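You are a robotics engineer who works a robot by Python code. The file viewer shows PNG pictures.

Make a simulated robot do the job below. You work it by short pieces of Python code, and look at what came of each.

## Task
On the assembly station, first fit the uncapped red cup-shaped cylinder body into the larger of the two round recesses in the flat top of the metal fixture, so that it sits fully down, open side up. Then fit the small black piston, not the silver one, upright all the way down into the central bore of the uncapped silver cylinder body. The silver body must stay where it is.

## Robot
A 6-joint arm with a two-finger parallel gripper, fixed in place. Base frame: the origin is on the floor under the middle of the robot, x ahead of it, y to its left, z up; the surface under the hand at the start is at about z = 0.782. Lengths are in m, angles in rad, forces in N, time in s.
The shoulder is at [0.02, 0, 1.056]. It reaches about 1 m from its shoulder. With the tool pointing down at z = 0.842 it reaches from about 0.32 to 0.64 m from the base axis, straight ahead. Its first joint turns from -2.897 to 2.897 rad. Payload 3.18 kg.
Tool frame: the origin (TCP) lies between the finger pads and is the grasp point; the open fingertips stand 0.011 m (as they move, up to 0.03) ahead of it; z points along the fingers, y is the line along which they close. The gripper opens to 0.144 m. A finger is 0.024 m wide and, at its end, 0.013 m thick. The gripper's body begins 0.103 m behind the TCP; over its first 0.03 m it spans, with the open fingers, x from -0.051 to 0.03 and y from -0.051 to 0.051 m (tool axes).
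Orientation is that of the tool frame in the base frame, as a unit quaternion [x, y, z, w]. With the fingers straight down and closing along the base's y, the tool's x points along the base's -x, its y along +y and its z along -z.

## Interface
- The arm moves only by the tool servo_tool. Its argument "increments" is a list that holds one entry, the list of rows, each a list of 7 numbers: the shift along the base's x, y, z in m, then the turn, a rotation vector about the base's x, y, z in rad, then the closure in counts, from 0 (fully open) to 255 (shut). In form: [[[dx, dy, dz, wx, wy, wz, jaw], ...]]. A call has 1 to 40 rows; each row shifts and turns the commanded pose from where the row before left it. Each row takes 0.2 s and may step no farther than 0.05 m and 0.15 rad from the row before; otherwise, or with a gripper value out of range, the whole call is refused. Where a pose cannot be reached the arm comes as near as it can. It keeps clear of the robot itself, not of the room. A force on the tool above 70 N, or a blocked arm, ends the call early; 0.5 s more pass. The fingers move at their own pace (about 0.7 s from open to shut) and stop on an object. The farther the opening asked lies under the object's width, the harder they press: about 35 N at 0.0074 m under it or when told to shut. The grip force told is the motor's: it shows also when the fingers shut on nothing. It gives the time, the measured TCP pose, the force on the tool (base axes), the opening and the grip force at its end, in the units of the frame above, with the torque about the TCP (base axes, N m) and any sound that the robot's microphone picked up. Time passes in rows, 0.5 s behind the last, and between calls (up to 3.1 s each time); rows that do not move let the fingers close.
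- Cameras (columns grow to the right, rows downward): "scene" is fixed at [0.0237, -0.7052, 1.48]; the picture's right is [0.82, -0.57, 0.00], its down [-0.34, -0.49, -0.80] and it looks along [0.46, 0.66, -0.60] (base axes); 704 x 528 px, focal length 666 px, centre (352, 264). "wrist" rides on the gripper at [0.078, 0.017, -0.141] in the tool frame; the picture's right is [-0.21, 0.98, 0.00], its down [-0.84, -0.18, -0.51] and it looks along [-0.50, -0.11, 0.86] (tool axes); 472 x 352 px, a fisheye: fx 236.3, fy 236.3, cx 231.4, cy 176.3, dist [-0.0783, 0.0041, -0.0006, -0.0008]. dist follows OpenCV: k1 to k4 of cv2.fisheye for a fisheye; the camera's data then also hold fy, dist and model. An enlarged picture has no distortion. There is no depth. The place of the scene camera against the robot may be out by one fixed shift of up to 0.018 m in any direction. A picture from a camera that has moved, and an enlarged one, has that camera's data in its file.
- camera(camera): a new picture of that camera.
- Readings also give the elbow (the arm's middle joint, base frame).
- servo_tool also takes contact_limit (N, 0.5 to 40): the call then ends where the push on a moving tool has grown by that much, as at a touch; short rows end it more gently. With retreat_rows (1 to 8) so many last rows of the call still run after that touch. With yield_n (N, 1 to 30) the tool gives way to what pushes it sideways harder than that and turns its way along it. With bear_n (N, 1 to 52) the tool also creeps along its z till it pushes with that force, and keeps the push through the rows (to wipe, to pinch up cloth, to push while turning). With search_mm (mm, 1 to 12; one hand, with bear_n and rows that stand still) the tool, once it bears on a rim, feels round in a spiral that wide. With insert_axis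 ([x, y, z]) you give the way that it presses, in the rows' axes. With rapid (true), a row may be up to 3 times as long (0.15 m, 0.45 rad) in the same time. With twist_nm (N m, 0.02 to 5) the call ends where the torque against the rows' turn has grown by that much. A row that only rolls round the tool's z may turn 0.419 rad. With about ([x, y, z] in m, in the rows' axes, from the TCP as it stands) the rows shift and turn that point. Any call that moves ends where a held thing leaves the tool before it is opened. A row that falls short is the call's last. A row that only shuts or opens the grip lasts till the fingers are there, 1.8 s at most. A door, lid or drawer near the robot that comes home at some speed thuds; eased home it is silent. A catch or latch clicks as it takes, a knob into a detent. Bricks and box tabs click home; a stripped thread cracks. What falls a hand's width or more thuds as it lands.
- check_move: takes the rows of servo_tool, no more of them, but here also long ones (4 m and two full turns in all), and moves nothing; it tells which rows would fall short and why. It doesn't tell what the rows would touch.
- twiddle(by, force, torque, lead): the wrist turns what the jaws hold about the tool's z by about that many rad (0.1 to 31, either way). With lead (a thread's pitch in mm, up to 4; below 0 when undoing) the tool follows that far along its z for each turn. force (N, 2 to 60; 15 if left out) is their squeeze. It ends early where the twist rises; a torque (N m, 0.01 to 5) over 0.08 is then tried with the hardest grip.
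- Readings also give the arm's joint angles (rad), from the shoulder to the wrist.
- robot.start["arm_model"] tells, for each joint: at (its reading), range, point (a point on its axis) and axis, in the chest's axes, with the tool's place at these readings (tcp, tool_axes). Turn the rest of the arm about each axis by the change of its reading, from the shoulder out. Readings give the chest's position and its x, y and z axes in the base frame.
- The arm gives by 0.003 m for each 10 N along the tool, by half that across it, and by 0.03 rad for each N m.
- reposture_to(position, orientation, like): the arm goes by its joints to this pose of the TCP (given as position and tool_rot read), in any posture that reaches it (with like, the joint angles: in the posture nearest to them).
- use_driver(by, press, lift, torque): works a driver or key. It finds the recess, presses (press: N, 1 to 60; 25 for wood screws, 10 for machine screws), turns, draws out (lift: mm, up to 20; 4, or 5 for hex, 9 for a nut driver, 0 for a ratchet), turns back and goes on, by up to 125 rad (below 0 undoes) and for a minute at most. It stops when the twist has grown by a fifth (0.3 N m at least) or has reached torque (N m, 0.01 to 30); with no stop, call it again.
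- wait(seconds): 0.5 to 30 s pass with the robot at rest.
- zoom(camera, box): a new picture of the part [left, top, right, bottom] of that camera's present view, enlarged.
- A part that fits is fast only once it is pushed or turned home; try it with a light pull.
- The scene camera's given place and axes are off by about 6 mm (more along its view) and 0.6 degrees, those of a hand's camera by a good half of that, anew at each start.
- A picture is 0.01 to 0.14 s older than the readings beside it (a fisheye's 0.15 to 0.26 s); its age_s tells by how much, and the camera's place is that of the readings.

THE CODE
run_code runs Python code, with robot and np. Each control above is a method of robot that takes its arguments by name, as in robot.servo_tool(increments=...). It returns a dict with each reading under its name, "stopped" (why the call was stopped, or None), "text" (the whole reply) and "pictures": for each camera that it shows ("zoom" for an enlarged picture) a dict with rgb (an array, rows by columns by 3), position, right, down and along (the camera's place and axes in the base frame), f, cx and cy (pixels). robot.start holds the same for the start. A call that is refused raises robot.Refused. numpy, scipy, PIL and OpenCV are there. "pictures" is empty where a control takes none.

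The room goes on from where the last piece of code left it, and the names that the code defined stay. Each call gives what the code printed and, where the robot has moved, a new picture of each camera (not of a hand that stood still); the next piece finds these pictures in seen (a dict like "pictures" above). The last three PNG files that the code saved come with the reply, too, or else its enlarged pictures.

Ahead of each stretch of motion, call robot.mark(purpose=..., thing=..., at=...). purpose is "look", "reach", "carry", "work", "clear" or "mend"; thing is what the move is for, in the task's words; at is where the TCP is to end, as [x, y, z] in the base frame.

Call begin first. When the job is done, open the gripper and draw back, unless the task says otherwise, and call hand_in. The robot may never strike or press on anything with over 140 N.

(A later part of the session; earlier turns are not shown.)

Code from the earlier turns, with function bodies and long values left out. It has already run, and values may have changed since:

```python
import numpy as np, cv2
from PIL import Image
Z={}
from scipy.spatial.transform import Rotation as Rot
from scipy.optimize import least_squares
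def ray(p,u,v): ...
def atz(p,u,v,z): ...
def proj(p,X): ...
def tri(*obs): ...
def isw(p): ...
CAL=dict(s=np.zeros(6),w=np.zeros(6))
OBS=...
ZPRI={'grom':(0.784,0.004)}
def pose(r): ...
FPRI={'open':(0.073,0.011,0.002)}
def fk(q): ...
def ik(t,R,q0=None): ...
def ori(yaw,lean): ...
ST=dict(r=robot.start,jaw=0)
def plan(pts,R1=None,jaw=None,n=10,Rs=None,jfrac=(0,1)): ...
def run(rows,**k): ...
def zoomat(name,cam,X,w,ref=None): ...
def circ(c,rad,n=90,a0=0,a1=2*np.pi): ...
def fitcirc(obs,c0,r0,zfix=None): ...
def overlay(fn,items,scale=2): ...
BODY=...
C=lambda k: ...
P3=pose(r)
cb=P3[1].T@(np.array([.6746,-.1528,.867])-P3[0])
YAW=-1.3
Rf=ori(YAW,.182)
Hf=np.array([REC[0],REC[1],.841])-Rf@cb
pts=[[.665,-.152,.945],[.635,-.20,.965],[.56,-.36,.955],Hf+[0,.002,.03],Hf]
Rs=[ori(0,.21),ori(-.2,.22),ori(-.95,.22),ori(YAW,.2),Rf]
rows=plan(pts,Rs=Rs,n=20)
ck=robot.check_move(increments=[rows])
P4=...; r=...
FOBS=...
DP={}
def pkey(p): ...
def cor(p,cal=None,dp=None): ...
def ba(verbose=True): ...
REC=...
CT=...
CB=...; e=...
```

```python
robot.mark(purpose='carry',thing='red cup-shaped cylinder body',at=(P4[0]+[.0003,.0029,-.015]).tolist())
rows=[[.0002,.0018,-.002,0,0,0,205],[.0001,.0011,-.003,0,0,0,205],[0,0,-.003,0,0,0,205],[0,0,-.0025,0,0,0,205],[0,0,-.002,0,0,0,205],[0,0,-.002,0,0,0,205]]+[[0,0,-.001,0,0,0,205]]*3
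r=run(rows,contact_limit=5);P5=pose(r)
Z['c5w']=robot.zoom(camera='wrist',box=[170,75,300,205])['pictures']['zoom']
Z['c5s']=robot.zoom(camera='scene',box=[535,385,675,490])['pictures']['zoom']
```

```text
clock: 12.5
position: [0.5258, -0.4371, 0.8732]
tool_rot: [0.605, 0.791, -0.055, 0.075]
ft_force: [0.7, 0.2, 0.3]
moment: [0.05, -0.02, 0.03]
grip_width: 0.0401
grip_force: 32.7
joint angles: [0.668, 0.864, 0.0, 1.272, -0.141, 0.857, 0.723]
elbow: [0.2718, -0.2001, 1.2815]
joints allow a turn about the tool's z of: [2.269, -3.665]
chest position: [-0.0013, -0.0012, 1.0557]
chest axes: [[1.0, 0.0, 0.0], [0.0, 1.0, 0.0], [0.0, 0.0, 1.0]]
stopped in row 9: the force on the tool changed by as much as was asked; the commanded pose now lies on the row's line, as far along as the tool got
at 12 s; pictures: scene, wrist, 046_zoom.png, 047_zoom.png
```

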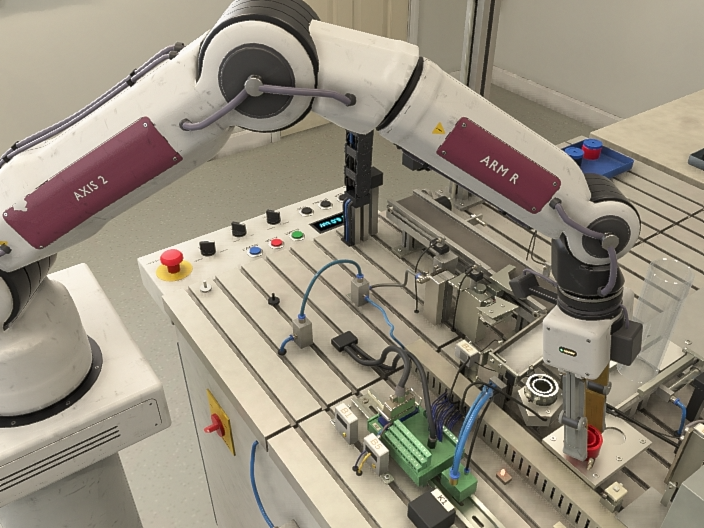

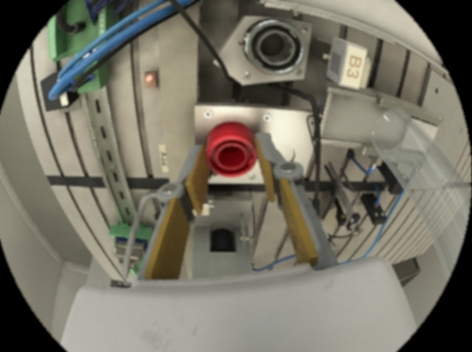

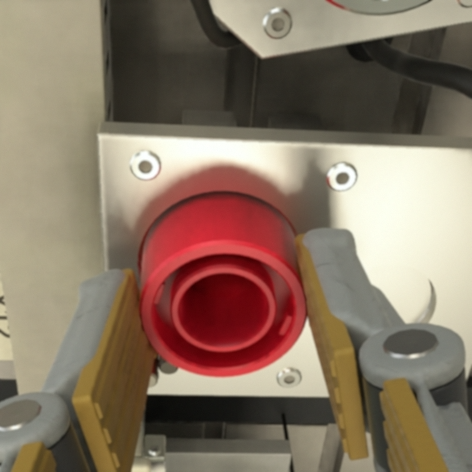

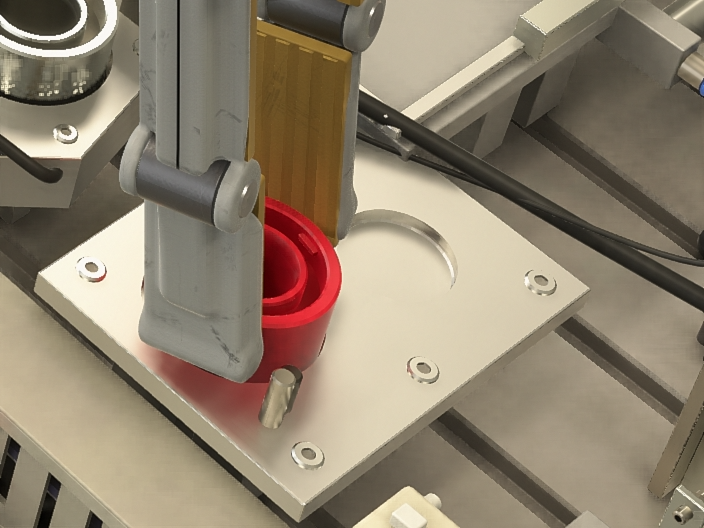

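```python
OBS['fs1'].append((Z['c5w'],145.5,165));OBS['fs2'].append((Z['c5w'],342,177));OBS['fs3'].append((Z['c5w'],289,377));OBS['bs2'].append((Z['c5w'],277,23))
PT=ba(False)
RECO=[(Z['fix'],[(141,243),(210,187),(326,275),(160,204),(290,218),(320,305)]),(Z['c4s'],[(240,382),(180,359)]),(Z['f1w2'],[(105,170),(145,135),(330,348),(367,315),(200,297)]),(Z['c4w'],[(222,154),(142,218),(297,215),(165,175),(275,175)])]
REC,e=fitcirc(RECO,[.53,-.44,.83],.021);print('rec',REC,e,PT['fhole'])
CT,e=fitcirc([(Z['c5s'],[(341,277),(267,198),(313,223),(267,331),(322,314)]),(Z['c5w'],[(141,308),(307,303),(224,239),(222,377)])],[.53,-.44,.865],.02);print('cup top',CT,e)
Z['b5w']=robot.zoom(camera='wrist',box=[234,8,314,88])['pictures']['zoom']
BO,e=fitcirc([(Z['body'],[(215,228),(401,245),(298,170),(320,302)]),(Z['b1w'],[(111,195),(178,140),(403,338),(335,400)]),(Z['b4w'],[(312,240),(190,394),(210,129),(93,275)])],[.558,-.352,.84],.02);print('body',BO,e)
BI,e=fitcirc([(Z['body'],[(257,234),(359,246),(303,204),(314,277)]),(Z['b1w'],[(185,232),(220,204),(343,315),(308,346)]),(Z['b4w'],[(141,275),(259,258),(207,199),(192,337)])],[.558,-.352,.84],.011);print('bore',BI,e)
for z in (.822,.824,.826,.828,.83,.832): print(z,[round(np.linalg.norm(atz(C('b4w'),u,v,z)[:2]-BI[:2]),4) for u,v in [(232,245),(178,318),(218,290)]])
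print(PT['btop'],tri((C('pist'),341,264),(C('wpist'),231,257)))
PD,e=fitcirc([(Z['pist'],[(289,266),(395,261),(343,298),(318,235)]),(Z['wpist'],[(176,257),(287,257),(231,195),(231,319)])],[.387,.059,.786],.01);print('disc',PD,e)
overlay('a.png',[(Z[k],[circ(BO[:3],BO[3]),circ(BI[:3],BI[3]),circ([*BI[:2],.826],.0105)]) for k in ('body','b5w')],1.6)
overlay('b.png',[(Z[k],[circ(PD[:3],PD[3],40),circ([*PD[:2],.782],PD[3],40),circ(PT['btop'],.0025,12)]) for k in ('pist','wpist')],1.6)
```

```text
rec [ 0.5285 -0.4416  0.8306  0.0211] 0.00020734190846011634 [ 0.5286 -0.4415  0.8258]
cup top [ 0.5284 -0.4424  0.8501  0.02  ] 0.00034315823636248957
body [ 0.5524 -0.3553  0.8466  0.0198] 0.0001737263546365339
bore [ 0.5523 -0.3556  0.8453  0.0108] 0.00019564312047374885
0.822 [np.float64(0.0113), np.float64(0.011), np.float64(0.0111)]
0.824 [np.float64(0.0108), np.float64(0.0106), np.float64(0.0105)]
0.826 [np.float64(0.0104), np.float64(0.0103), np.float64(0.01)]
0.828 [np.float64(0.0099), np.float64(0.0099), np.float64(0.0094)]
0.83 [np.float64(0.0095), np.float64(0.0096), np.float64(0.0089)]
0.832 [np.float64(0.0091), np.float64(0.0092), np.float64(0.0083)]
[0.3871 0.0593 0.8001] (array([0.387 , 0.0592, 0.7867]), [0.0001201305082032228, 0.00012013050820314563])
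disc [0.3872 0.0593 0.7866 0.0098] 0.00012288043262163395
at 12 s; pictures: a.png, b.png
```

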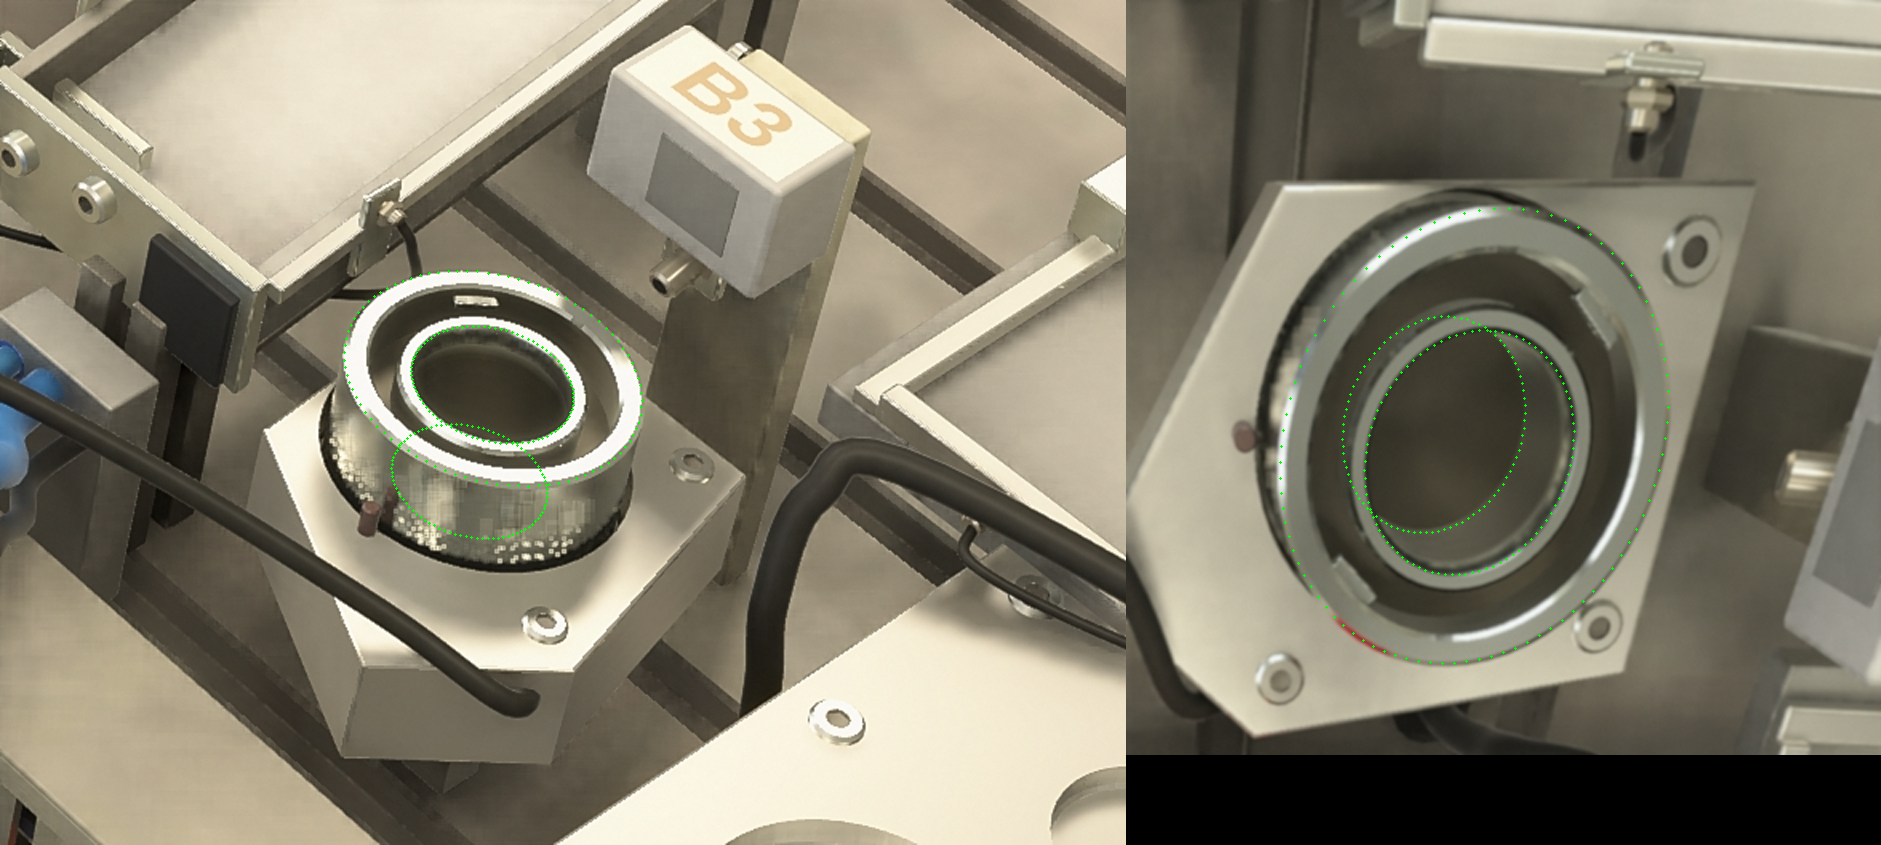

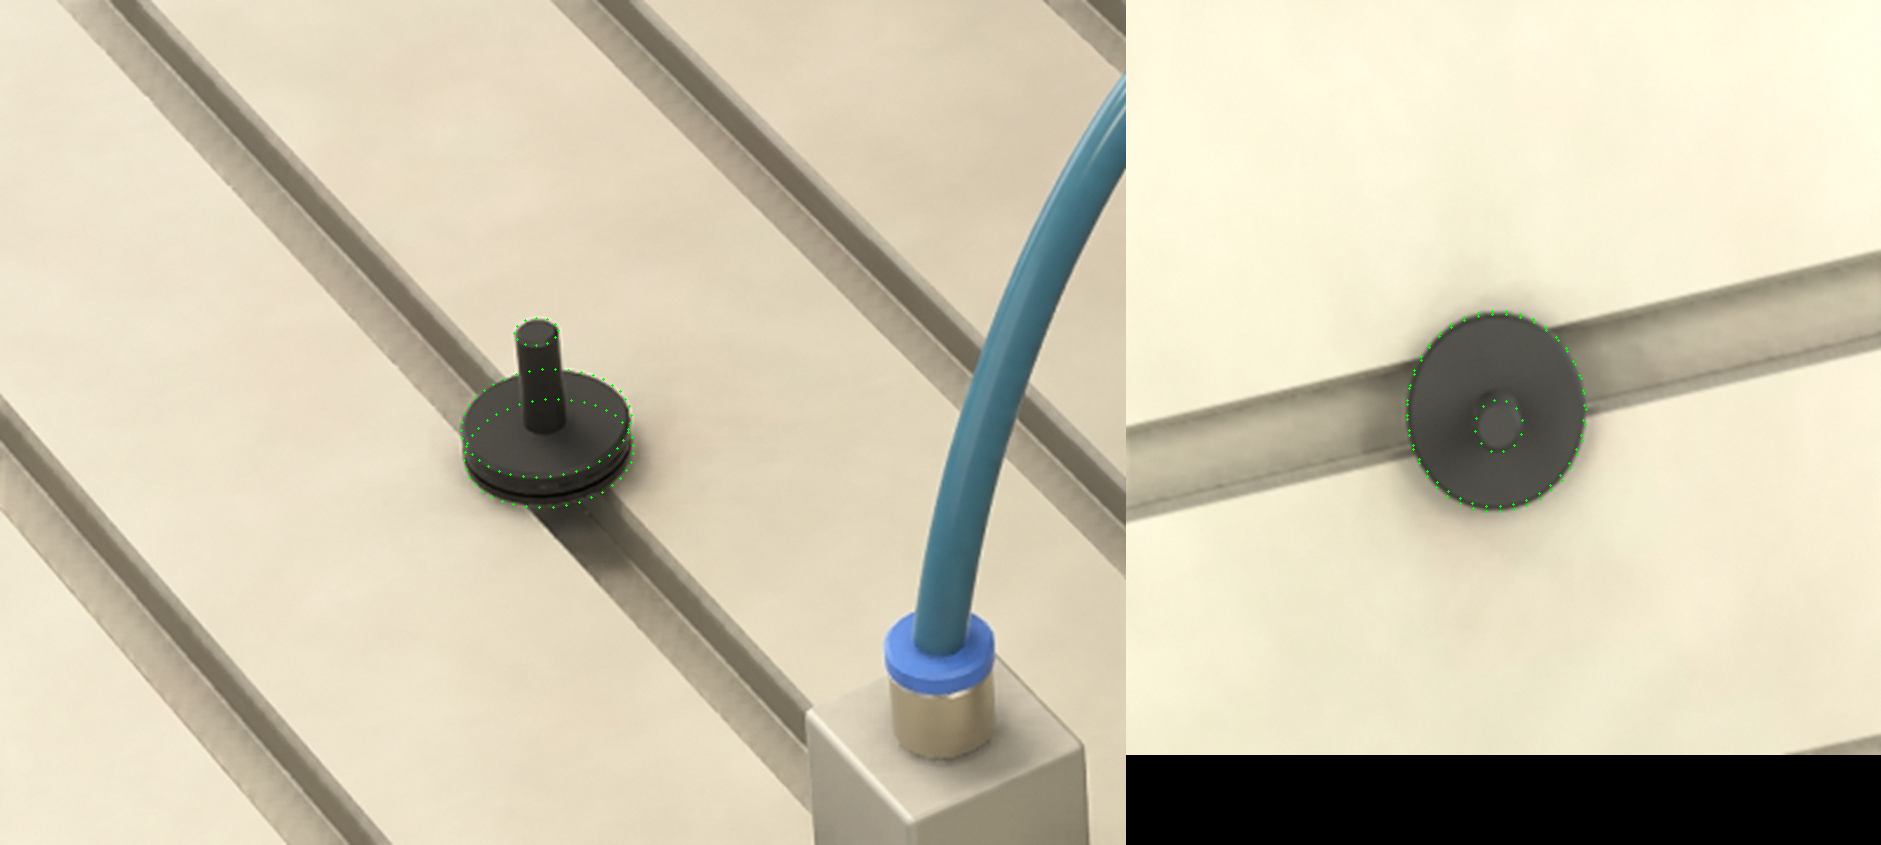

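```python
U=P5[0]+[-.002,.004,.035]
robot.mark(purpose='clear',thing='red cup-shaped cylinder body',at=U.tolist())
rows=[[0,0,0,0,0,0,167]];ST['jaw']=167
rows+=plan([U],ori(YAW,.2),167,n=4)
print(robot.check_move(increments=[rows])['text'])
r=run(rows)
Z['c6s']=robot.zoom(camera='scene',box=[535,385,675,490])['pictures']['zoom']
Z['c6w']=robot.zoom(camera='wrist',box=[180,70,280,170])['pictures']['zoom']
LP=.11;Rp=ori(0,LP)
PX=np.array([.3872,.0593])
tipH=np.array([PX[0]+.004,PX[1],.815]);Hp=tipH-.029*Rp[:,2]
pts=[[.512,-.39,.95],[.45,-.17,.965],[.395,.035,.945],Hp+[0,0,.05],Hp]
Rs=[ori(-1.15,.21),ori(-.55,.15),ori(-.05,LP),Rp,Rp]
rows=plan(pts,Rs=Rs,jaw=220,n=20,jfrac=(.25,.7));print(np.abs(np.array(rows)).max(0),np.linalg.norm(np.array(rows)[:,:3],axis=1).max())
ck=robot.check_move(increments=[rows]);print(ck['text'])
if 'every row' in ck['text'] and r['stopped'] is None:
    robot.mark(purpose='reach',thing='small black piston',at=Hp.tolist())
    r=run(rows);P7=pose(r)
    Z['p7w']=robot.zoom(camera='wrist',box=[190,105,270,185])['pictures']['zoom']
    zoomat('p7s','scene',[*PX,.805],100)
    Image.fromarray(np.hstack([Z['c6s']['rgb'][:472],Z['c6w']['rgb']])).save('a.png')
    Image.fromarray(Z['p7w']['rgb']).save('b.png');Image.fromarray(Z['p7s']['rgb']).save('c.png')
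```

```text
every row is in reach
clock: 14.3
position: [0.5257, -0.4327, 0.9082]
tool_rot: [0.602, 0.793, -0.059, 0.076]
ft_force: [0.8, -0.6, -0.5]
moment: [0.03, -0.02, -0.02]
grip_width: 0.0497
grip_force: 0.2
joint angles: [0.661, 0.81, 0.0, 1.269, -0.147, 0.913, 0.716]
elbow: [0.266, -0.1933, 1.3006]
joints allow a turn about the tool's z of: [2.269, -3.665]
chest position: [-0.0013, -0.0012, 1.0557]
chest axes: [[1.0, 0.0, 0.0], [0.0, 1.0, 0.0], [0.0, 0.0, 1.0]]
[  0.0138   0.0514   0.0254   0.0092   0.0083   0.1199 220.    ] 0.05327748164068076
every row is in reach
Traceback (most recent call last):
  File "code22", line 19, in <module>
    r=run(rows);P7=pose(r)
  File "code9", line 14, in run
    r=robot.servo_tool(increments=[rows],**k);ST['r']=r;ST['jaw']=rows[-1][6];print(r['text']);return r
Refused: row 11 steps farther than a row can; nothing moved
at 14 s; pictures: scene, wrist, 052_zoom.png, 053_zoom.png
```

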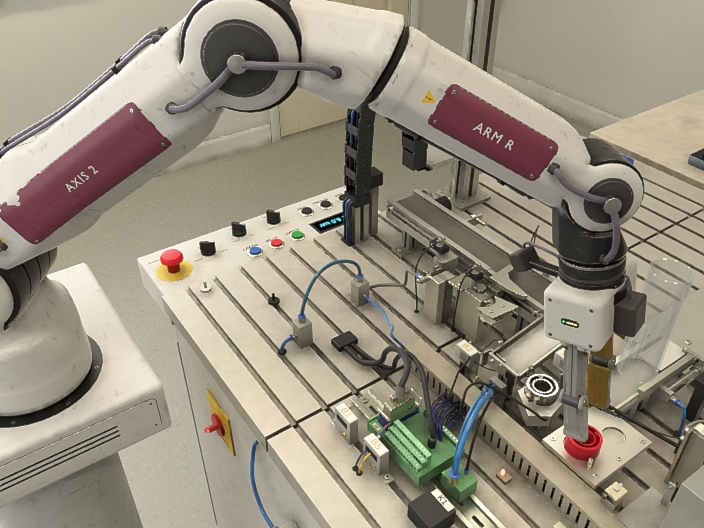

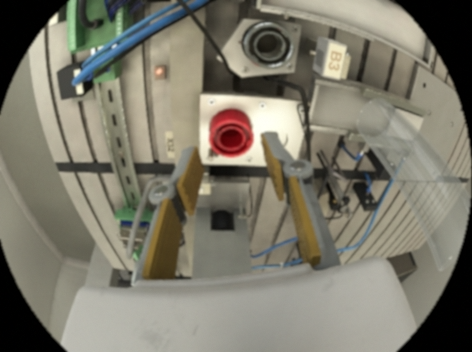

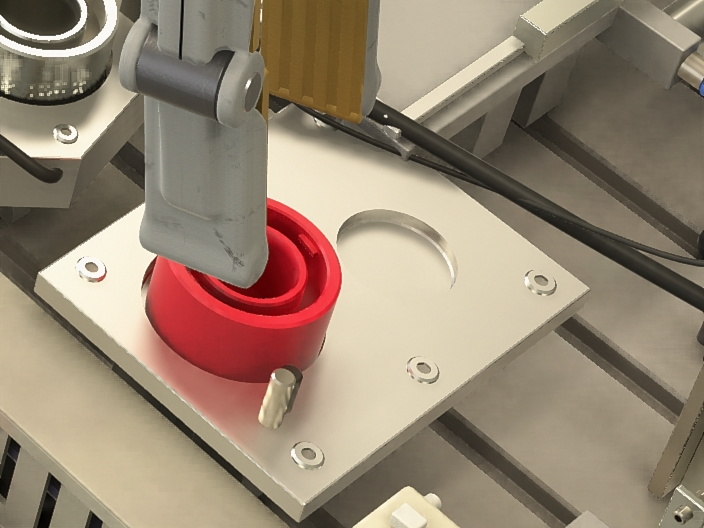

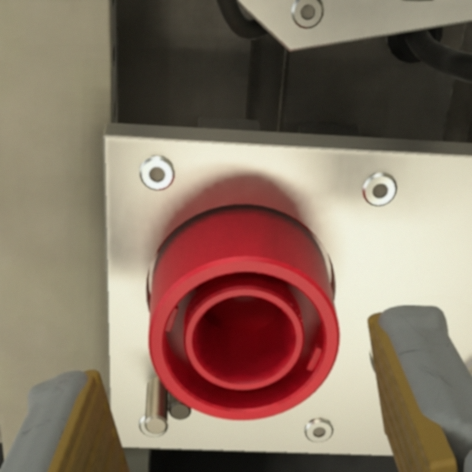

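```python
rows=plan(pts,Rs=Rs,jaw=220,n=23,jfrac=(.25,.7));print(np.linalg.norm(np.array(rows)[:,:3],axis=1).max())
robot.mark(purpose='reach',thing='small black piston',at=Hp.tolist())
r=run(rows);P7=pose(r);print(Hp)
Z['p7w']=robot.zoom(camera='wrist',box=[190,105,270,185])['pictures']['zoom']
zoomat('p7s','scene',[*PX,.805],100)
```

```text
0.04661674833104633
clock: 19.4
position: [0.3876, 0.0609, 0.8432]
tool_rot: [-0.001, 0.998, 0.0, 0.06]
ft_force: [-0.4, 0.0, 0.4]
moment: [0.01, -0.02, 0.02]
grip_width: 0.0199
grip_force: 0.0
joint angles: [-0.176, 0.382, 0.0, 2.386, -0.086, 0.255, 0.257]
elbow: [0.198, 0.0329, 1.4085]
joints allow a turn about the tool's z of: [2.793, -3.316]
chest position: [-0.0013, -0.0012, 1.0557]
chest axes: [[1.0, 0.0, 0.0], [0.0, 1.0, 0.0], [0.0, 0.0, 1.0]]
[0.388  0.0593 0.8438]
at 19 s; pictures: scene, wrist, 058_zoom.png, 059_zoom.png
```

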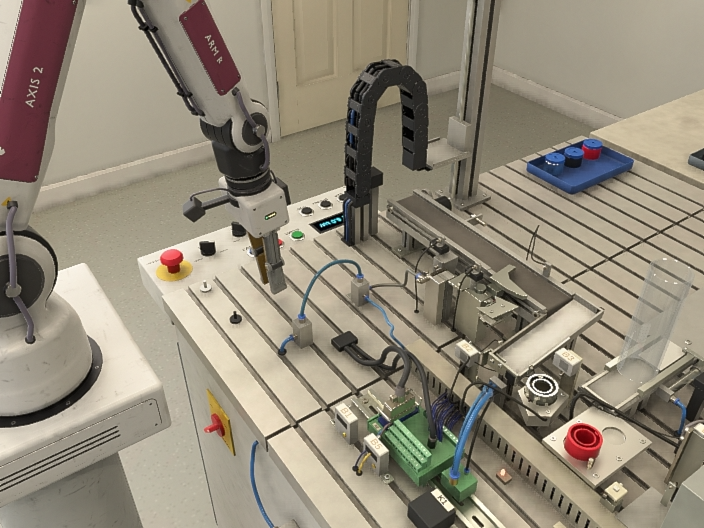

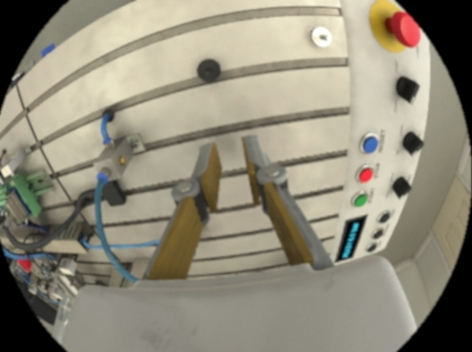

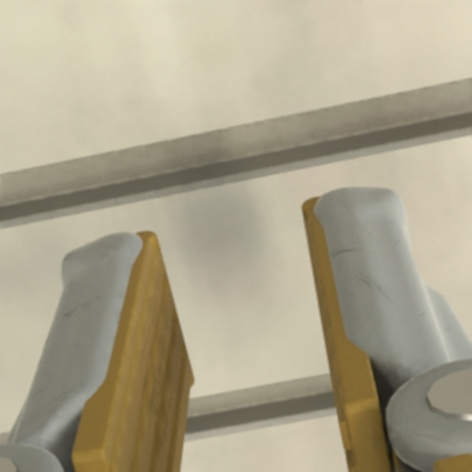

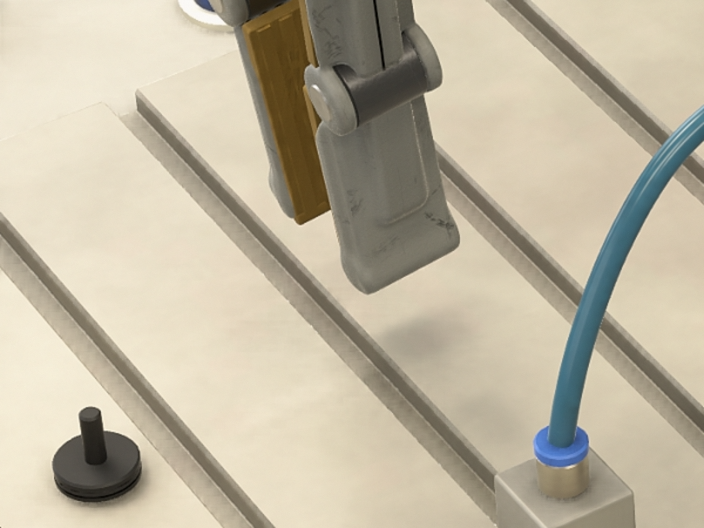

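```python
Z['q7w']=robot.zoom(camera='wrist',box=[179,41,239,101])['pictures']['zoom']
Z['q7s']=robot.zoom(camera='scene',box=[195,288,275,348])['pictures']['zoom']
Z['q7a']=robot.zoom(camera='scene',box=[490,355,670,490])['pictures']['zoom']
print(atz(C('p7s'),90,413,.8001))
```

```text
[0.3158 0.0546 0.8001]
at 19 s; pictures: 061_zoom.png, 062_zoom.png, 063_zoom.png
```

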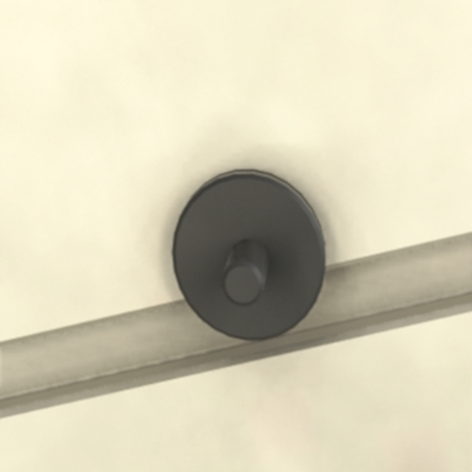

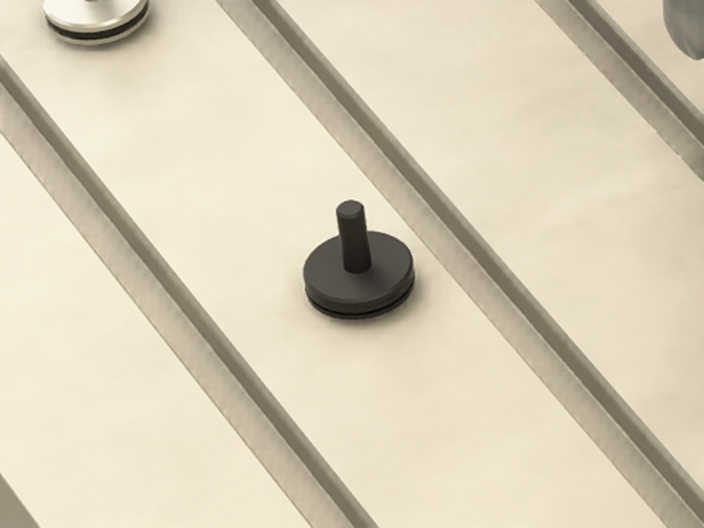

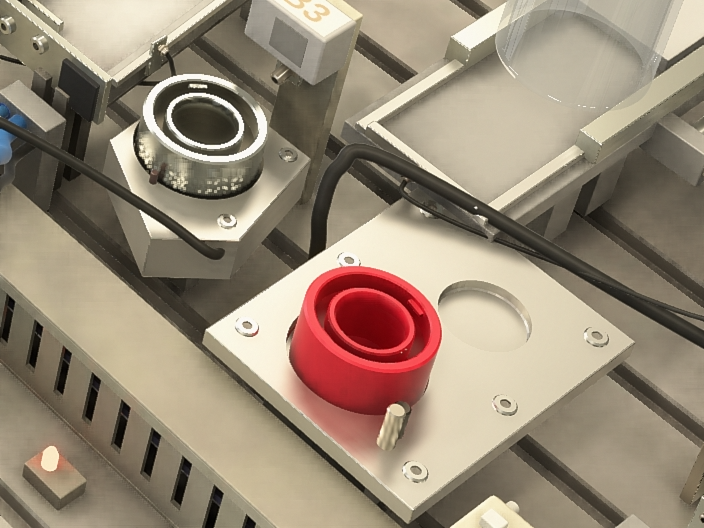

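```python
OBS['btop2']=[(Z['q7s'],350,208),(Z['q7w'],242,285)]
FOBS+=[(Z['p7w'],156,231,P7,1,-1,'20'),(Z['p7w'],195,385,P7,-1,-1,'20'),(Z['p7w'],301,201,P7,1,1,'20'),(Z['p7s'],300,226,P7,1,1,'20')]
FPRI['20']=(0.0102,0.029,0.003)
PT=ba(2)
PD,e=fitcirc([(Z['q7s'],[(303,271),(414,263),(361,303),(333,235)]),(Z['q7w'],[(173,252),(325,258),(248,174),(252,340)])],[.316,.055,.786],.01);print('disc',PD,e)
for yaw in (0,-.5,-1.,-1.3,-1.6,-2.,1.7):
    print(yaw,[(l,[float(round(ik(np.array([.316+.004*np.cos(yaw),.0546+.004*np.sin(yaw),z])-.028*ori(yaw,l)[:,2],ori(yaw,l))[0][3],3)) for z in (.794,.815)]) for l in (0,.04,.07,.09,.11)])
for yaw in (-.25,-.57,-.9,-1.2):
    print(yaw,[(l,[float(round(ik(np.array([.5524+.004*np.cos(yaw),-.3555+.004*np.sin(yaw),z])-.028*ori(yaw,l)[:,2],ori(yaw,l))[0][5],3)) for z in (.849,.867)]) for l in (.04,.07,.09,.11)])
```

```text
btop [0.3877 0.0594 0.8006] [0.29 0.29]
stop [0.3108 0.1533 0.8011] [0.08 0.08]
grom [ 0.5632 -0.0934  0.7829] [0.19 0.19]
scr1 [ 0.5903 -0.1548  0.867 ] [0.09 0.09]
redb [0.4794 0.2133 0.7799] [0.08 0.08]
fs1 [ 0.5099 -0.4137  0.8319] [0.3  0.19 0.11 0.02]
fs2 [ 0.5558 -0.4147  0.8322] [0.03 0.06 0.14 0.1 ]
fs3 [ 0.5506 -0.4777  0.832 ] [0.06 0.12 0.06]
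fhole [ 0.5288 -0.4408  0.8262] [0.03 0.03]
fcorner [ 0.4991 -0.4071  0.8302] [0.36 0.15 0.28]
bs1 [ 0.5753 -0.3737  0.8322] [0.29 0.27 0.05]
d1 [ 0.6705 -0.1749  0.8804] [0.14 0.07 0.08]
d2 [ 0.6744 -0.1852  0.8798] [0.07 0.07]
d3 [ 0.6546 -0.188   0.8797] [0.24 0.16 0.21]
d4 [ 0.6244 -0.181   0.8802] [0.04 0.04]
rail [ 0.6484 -0.1604  0.8732] [0.02 0.25 0.22]
bs2 [ 0.537  -0.3814  0.8319] [0.14 0.1  0.07]
btop2 [0.318  0.0573 0.7981] [0.32 0.32]
  f open w [ 0.16 -0.05  0.1 ]
  f open w [0.42 0.08 0.2 ]
  f open w [-0.23 -0.03 -0.11]
  f open w [-0.03 -0.11 -0.06]
  f open s [-0.86  0.31 -0.19]
  f open s [-0.63  0.24 -0.14]
  f 65 w [ 0.24 -1.3   0.56]
  f 65 w [ 0.53 -1.39  0.88]
  f 65 w [ 0.49 -0.4   0.26]
  f 65 w [ 0.82 -0.08  0.65]
  f 65 s [ 0.36 -1.29 -0.95]
  f 65 s [ 0.06 -0.95 -0.94]
  f 53 w [-0.59 -0.51 -0.23]
  f 53 w [-0.19 -0.26 -0.08]
  f 53 w [-0.5  -0.21 -0.33]
  f 53 w [0.59 0.05 0.47]
  f 53 s [ 0.25 -0.31 -0.03]
  f 53 s [ 0.27 -0.17  0.15]
  f 40 w [ 0.44  0.67 -0.46]
  f 40 w [ 0.1   0.67 -0.38]
  f 40 s [-0.4   1.36  0.21]
  f 40 s [-0.45  0.58  0.08]
  f 20 w [0.35 0.94 0.03]
  f 20 w [-0.04  1.2  -0.23]
  f 20 w [0.37 2.06 0.12]
  f 20 s [-0.94  0.36 -0.09]
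open [0.0723 0.0094]
65 [0.0336 0.0305]
53 [0.0273 0.0297]
40 [0.0196 0.0292]
20 [0.0107 0.0281]
{'s': array([-0.0057,  0.0033, -0.0031,  0.0031, -0.0049,  0.0037]), 'w': array([-0.0003, -0.0004,  0.0007, -0.0004,  0.002 ,  0.001 ])}
[[-0.     -0.0086 -0.0005  0.0048 -0.0002  0.0003]
 [-0.0003  0.0008  0.0007 -0.0039 -0.0014 -0.0015]
 [ 0.0003 -0.0003 -0.0001  0.0009  0.0008  0.0002]
 [-0.0003 -0.0002  0.      0.0007 -0.0012  0.    ]
 [-0.0005  0.0004 -0.     -0.0005  0.      0.0014]
 [-0.0011  0.0006  0.0001 -0.0017 -0.0025 -0.0007]]
disc [0.3179 0.0575 0.7844 0.0098] 0.00038556760339191924
0 [(0, [2.503, 2.494]), (0.04, [2.538, 2.529]), (0.07, [2.564, 2.555]), (0.09, [2.582, 2.572]), (0.11, [2.599, 2.59])]
-0.5 [(0, [2.506, 2.497]), (0.04, [2.533, 2.524]), (0.07, [2.554, 2.544]), (0.09, [2.567, 2.558]), (0.11, [2.58, 2.571])]
-1.0 [(0, [2.51, 2.501]), (0.04, [2.524, 2.515]), (0.07, [2.533, 2.524]), (0.09, [2.539, 2.53]), (0.11, [2.544, 2.536])]
-1.3 [(0, [2.514, 2.505]), (0.04, [2.517, 2.508]), (0.07, [2.518, 2.51]), (0.09, [2.519, 2.51]), (0.11, [2.519, 2.511])]
-1.6 [(0, [2.518, 2.509]), (0.04, [2.51, 2.501]), (0.07, [2.504, 2.495]), (0.09, [2.499, 2.49]), (0.11, [2.494, 2.485])]
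-2.0 [(0, [2.522, 2.513]), (0.04, [2.502, 2.493]), (0.07, [2.486, 2.477]), (0.09, [2.475, 2.466]), (0.11, [2.464, 2.456])]
1.7 [(0, [2.515, 2.506]), (0.04, [2.516, 2.507]), (0.07, [2.517, 2.508]), (0.09, [2.517, 2.508]), (0.11, [2.516, 2.508])]
-0.25 [(0.04, [0.996, 1.032]), (0.07, [0.944, 0.98]), (0.09, [0.91, 0.946]), (0.11, [0.876, 0.912])]
-0.57 [(0.04, [0.992, 1.028]), (0.07, [0.937, 0.973]), (0.09, [0.9, 0.937]), (0.11, [0.864, 0.9])]
-0.9 [(0.04, [0.995, 1.031]), (0.07, [0.943, 0.979]), (0.09, [0.908, 0.944]), (0.11, [0.874, 0.91])]
-1.2 [(0.04, [1.004, 1.04]), (0.07, [0.959, 0.995]), (0.09, [0.93, 0.966]), (0.11, [0.901, 0.937])]
at 19 s; pictures: none, as the robot has not moved
```

```python
del OBS['btop2'];PT=ba(False)
print(atz(C('q7w'),242,285,.8001),atz(C('q7s'),350,208,.8001),Z['q7w']['age_s'],Z['q7s']['age_s'])
r=robot.wait(seconds=.5);ST['r']=r;print(r['text']);P8=pose(r)
Z['q8w']=robot.zoom(camera='wrist',box=[172,25,242,95])['pictures']['zoom']
Z['q8s']=robot.zoom(camera='scene',box=[195,288,275,348])['pictures']['zoom']
Z['s8w']=robot.zoom(camera='wrist',box=[296,12,346,62])['pictures']['zoom']
```

```text
[0.327  0.0551 0.8001] [0.3157 0.0548 0.8001] 0.191 0.055
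clock: 20.0
position: [0.3877, 0.0609, 0.8433]
tool_rot: [-0.001, 0.998, 0.0, 0.06]
ft_force: [-0.5, 0.0, -0.2]
mean force: [-0.17, 0.17, -0.44]
moment: [-0.01, 0.02, -0.01]
grip_width: 0.0199
grip_force: 0.1
joint angles: [-0.176, 0.382, 0.0, 2.386, -0.086, 0.255, 0.257]
elbow: [0.198, 0.0329, 1.4085]
chest position: [-0.0013, -0.0012, 1.0557]
chest axes: [[1.0, 0.0, 0.0], [0.0, 1.0, 0.0], [0.0, 0.0, 1.0]]
at 20 s; pictures: scene, wrist, 065_zoom.png, 066_zoom.png, 067_zoom.png
```

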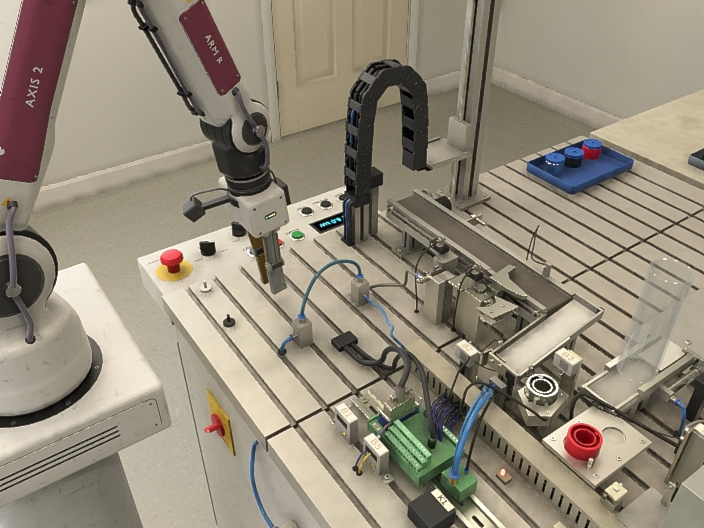

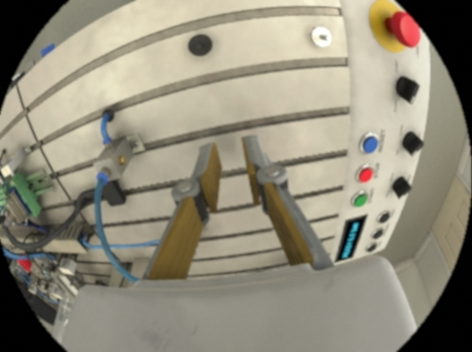

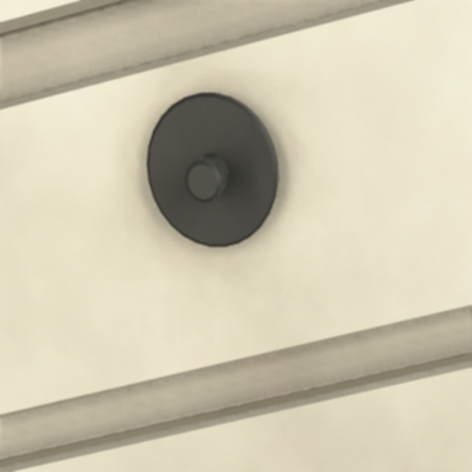

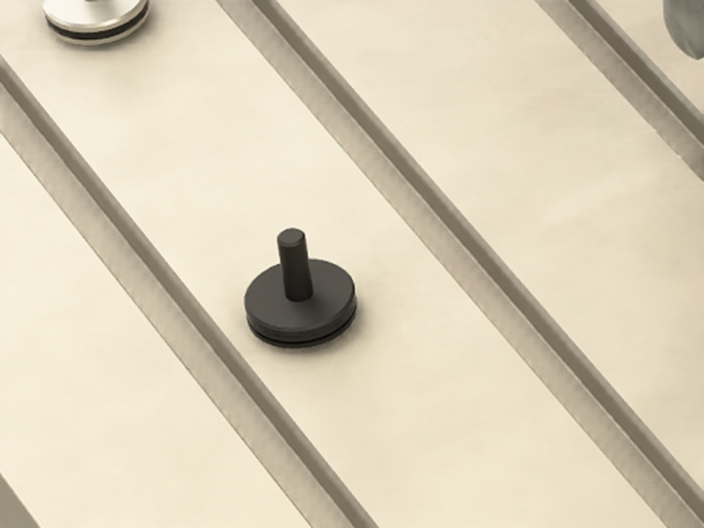

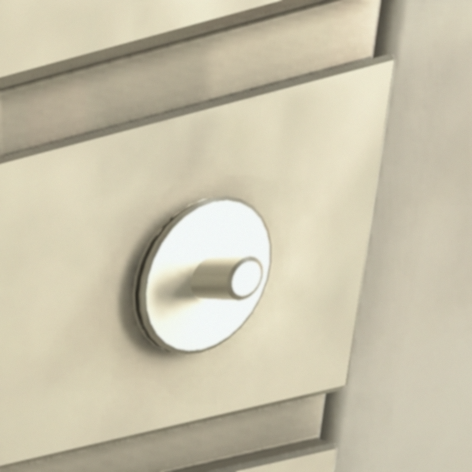

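```python
print(atz(C('q8w'),203,181,.8001),atz(C('q8s'),291,236,.8001),'silver',atz(C('s8w'),246,277,.8005),PT['stop'])
OBS['btop2']=[(Z['q8s'],291,236),(Z['q8w'],203,181)];OBS['stop'].append((Z['s8w'],246,277))
PT=ba(1)
PD,e=fitcirc([(Z['q8s'],[(244,300),(356,291),(303,331),(274,263)]),(Z['q8w'],[(147,165),(279,175),(208,92),(218,247)])],[.305,.055,.786],.01);print('disc',PD,e)
PX=PT['btop2'][:2]
for yaw in (-.5,-1.,-1.2,-1.3,-1.45,-1.6):
    print(yaw,[(l,[float(round(ik(np.array([PX[0]+.004*np.cos(yaw),PX[1]+.004*np.sin(yaw),z])-.028*ori(yaw,l)[:,2],ori(yaw,l))[0][3],3)) for z in (.794,.815)]) for l in (0,.07,.09,.11)])
print(fk(r['joint angles'])[0],r['position'])
```

```text
[0.3038 0.0534 0.8001] [0.3037 0.054  0.8001] silver [0.3104 0.1524 0.8005] [0.31   0.1536 0.8006]
btop [0.3871 0.0593 0.7999] [0.18 0.18]
stop [0.3101 0.1533 0.8004] [0.03 0.1  0.12]
grom [ 0.5631 -0.0935  0.7821] [0.19 0.19]
scr1 [ 0.5903 -0.1548  0.8664] [0.12 0.12]
redb [0.4791 0.2136 0.7786] [0.05 0.05]
fs1 [ 0.5099 -0.4142  0.8313] [0.27 0.17 0.12 0.03]
fs2 [ 0.5559 -0.4152  0.8316] [0.02 0.06 0.16 0.11]
fs3 [ 0.5508 -0.4783  0.8314] [0.1  0.15 0.06]
fhole [ 0.5289 -0.4413  0.8256] [0.03 0.03]
fcorner [ 0.4991 -0.4075  0.8296] [0.42 0.18 0.28]
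bs1 [ 0.5755 -0.3741  0.8316] [0.27 0.26 0.03]
d1 [ 0.6707 -0.1749  0.8798] [0.14 0.07 0.08]
d2 [ 0.6747 -0.1852  0.8791] [0.06 0.06]
d3 [ 0.6549 -0.1881  0.8791] [0.23 0.17 0.21]
d4 [ 0.6246 -0.181   0.8797] [0.07 0.07]
rail [ 0.6487 -0.1604  0.8726] [0.04 0.24 0.21]
bs2 [ 0.5371 -0.3818  0.8313] [0.13 0.1  0.06]
btop2 [0.3038 0.054  0.7998] [0.05 0.05]
open [0.0726 0.01  ]
65 [0.0336 0.0308]
53 [0.0273 0.0302]
40 [0.0196 0.0295]
20 [0.0106 0.0282]
{'s': array([-0.0071,  0.0017, -0.005 ,  0.001 , -0.0039,  0.0034]), 'w': array([-0.0002, -0.0001,  0.0011,  0.0004,  0.0023,  0.0003])}
[[ 0.0003 -0.     -0.0002  0.0004  0.0011  0.0002]
 [-0.0004  0.0006  0.0004 -0.0027 -0.0019 -0.002 ]
 [ 0.0002 -0.0004 -0.0001  0.001   0.0007  0.0003]
 [-0.0004 -0.0003 -0.      0.0008 -0.0013 -0.    ]
 [-0.0005  0.0002 -0.0001 -0.     -0.0001  0.0017]
 [-0.0012  0.0004  0.0001 -0.0011 -0.0026 -0.0006]]
disc [0.3038 0.0541 0.7861 0.0099] 0.00016994571173570982
-0.5 [(0, [2.542, 2.533]), (0.07, [2.59, 2.58]), (0.09, [2.603, 2.593]), (0.11, [2.616, 2.606])]
-1.0 [(0, [2.547, 2.538]), (0.07, [2.569, 2.56]), (0.09, [2.575, 2.566]), (0.11, [2.58, 2.571])]
-1.2 [(0, [2.549, 2.54]), (0.07, [2.56, 2.55]), (0.09, [2.562, 2.553]), (0.11, [2.564, 2.555])]
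-1.3 [(0, [2.551, 2.541]), (0.07, [2.555, 2.546]), (0.09, [2.555, 2.546]), (0.11, [2.555, 2.546])]
-1.45 [(0, [2.552, 2.543]), (0.07, [2.547, 2.538]), (0.09, [2.545, 2.536]), (0.11, [2.543, 2.534])]
-1.6 [(0, [2.554, 2.545]), (0.07, [2.54, 2.531]), (0.09, [2.535, 2.526]), (0.11, [2.53, 2.521])]
[0.3876 0.0595 0.8434] [0.3877, 0.0609, 0.8433]
at 20 s; pictures: none, as the robot has not moved
```

```python
LP=.095;YP=-1.55;Rp=ori(YP,LP)
Gp=np.array([PX[0]+.004*np.cos(YP),PX[1]+.004*np.sin(YP),.7953])-.026*Rp[:,2]
pts=[[.345,.057,.850],Gp+[.002,0,.021],Gp];Rs=[ori(-.85,.10),ori(YP+.05,LP),Rp]
rows=plan(pts,Rs=Rs,jaw=220,n=19);print(np.linalg.norm(np.array(rows)[:,3:6],axis=1).max(),Gp)
ck=robot.check_move(increments=[rows]);print(ck['text'])
if 'every row' in ck['text']:
    robot.mark(purpose='reach',thing='small black piston',at=Gp.tolist())
    r=run(rows);P9=pose(r)
    Z['p9w']=robot.zoom(camera='wrist',box=[195,105,265,175])['pictures']['zoom']
    zoomat('p9s','scene',[*PX,.80],90)
```

```text
0.144835683213798 [0.3038 0.0524 0.8212]
every row is in reach
clock: 24.1
position: [0.3046, 0.0513, 0.8218]
tool_rot: [0.699, 0.714, -0.031, 0.032]
ft_force: [-0.6, 0.4, -0.4]
moment: [-0.04, -0.01, 0.02]
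grip_width: 0.0199
grip_force: 0.0
joint angles: [-0.26, 0.384, 0.0, 2.541, -0.356, 0.255, 2.155]
elbow: [0.1974, 0.0468, 1.4087]
joints allow a turn about the tool's z of: [0.873, -5.236]
chest position: [-0.0013, -0.0012, 1.0557]
chest axes: [[1.0, 0.0, 0.0], [0.0, 1.0, 0.0], [0.0, 0.0, 1.0]]
at 24 s; pictures: scene, wrist, 071_zoom.png, 072_zoom.png
```

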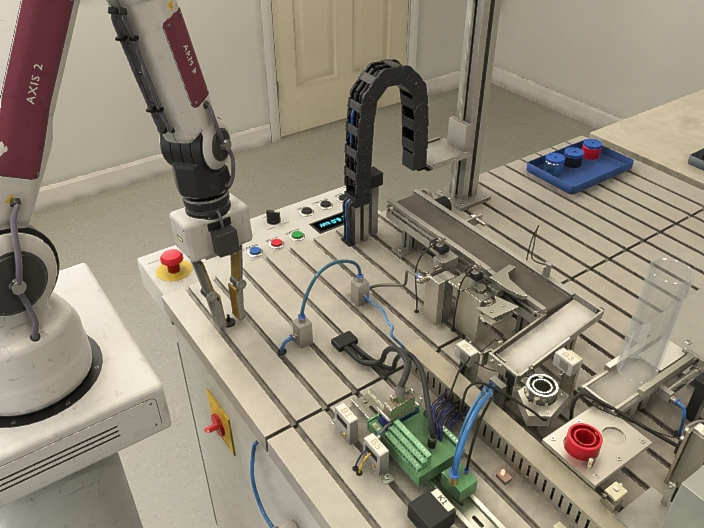

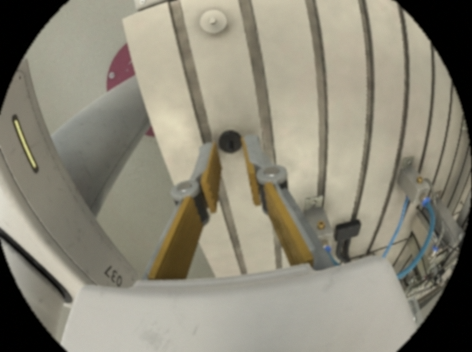

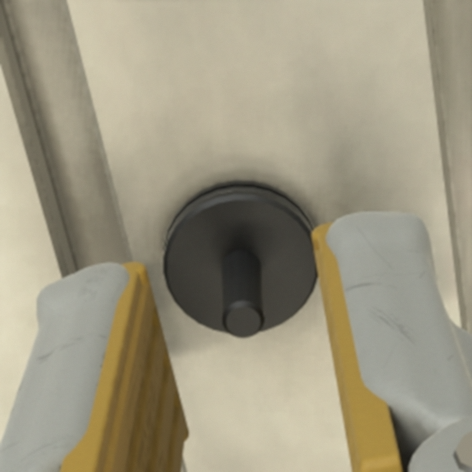

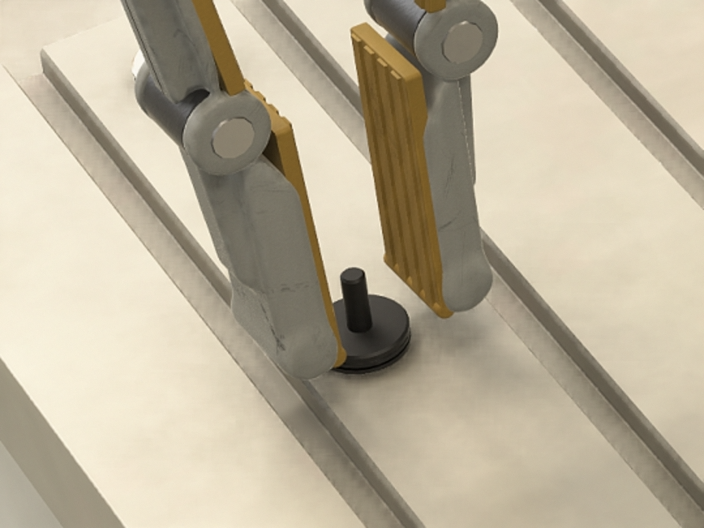

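```python
OBS['btop2']+=[(Z['p9w'],243,320),(Z['p9s'],353,274)]
FOBS+=[(Z['p9w'],146,264,P9,1,-1,'20'),(Z['p9w'],190,436,P9,-1,-1,'20'),(Z['p9w'],311,229,P9,1,1,'20'),(Z['p9s'],384,262,P9,1,1,'20'),(Z['p9s'],441,321,P9,-1,1,'20'),(Z['p9s'],347,362,P9,-1,-1,'20')]
PT=ba(0)
print('rod',tri((C('p9w'),243,320),(C('p9s'),353,274)))
a=tri((C('p9w'),311,229),(C('p9s'),384,262));b=tri((C('p9w'),190,436),(C('p9s'),347,362));print(a,b,(a[0]+b[0])/2)
print(atz(C('p9w'),146,264,a[0][2]),atz(C('p9s'),441,321,b[0][2]))
```

```text
rod (array([0.3048, 0.0545, 0.799 ]), [2.1112607943845192e-05, 2.1112607943968097e-05])
(array([0.3143, 0.0613, 0.7927]), [1.2792957267702917e-06, 1.279295726752231e-06]) (array([0.2943, 0.0366, 0.7941]), [0.00028897703588192823, 0.00028897703588187147]) [0.3043 0.0489 0.7934]
[0.2944 0.0606 0.7927] [0.3148 0.037  0.7941]
at 24 s; pictures: none, as the robot has not moved
```

```python
robot.mark(purpose='reach',thing='small black piston',at=(P9[0]+[.0003,.0006,-.0019]).tolist())
r=run([[.0003,.0006,-.0019,0,0,0,232],[0,0,0,0,0,0,255]]);P10=pose(r)
Z['p10w']=robot.zoom(camera='wrist',box=[205,115,255,165])['pictures']['zoom']
zoomat('p10s','scene',[*PX,.80],90)
```

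```text
clock: 25.0
position: [0.3038, 0.0525, 0.8211]
tool_rot: [0.699, 0.714, -0.031, 0.033]
ft_force: [0.6, 0.1, -0.1]
moment: [0.01, -0.01, 0.03]
grip_width: 0.0047
grip_force: 33.3
joint angles: [-0.262, 0.391, 0.0, 2.539, -0.365, 0.248, 2.166]
elbow: [0.1972, 0.0486, 1.4033]
joints allow a turn about the tool's z of: [0.873, -5.236]
chest position: [-0.0013, -0.0012, 1.0557]
chest axes: [[1.0, 0.0, 0.0], [0.0, 1.0, 0.0], [0.0, 0.0, 1.0]]
at 25 s; pictures: scene, wrist, 075_zoom.png, 076_zoom.png
```

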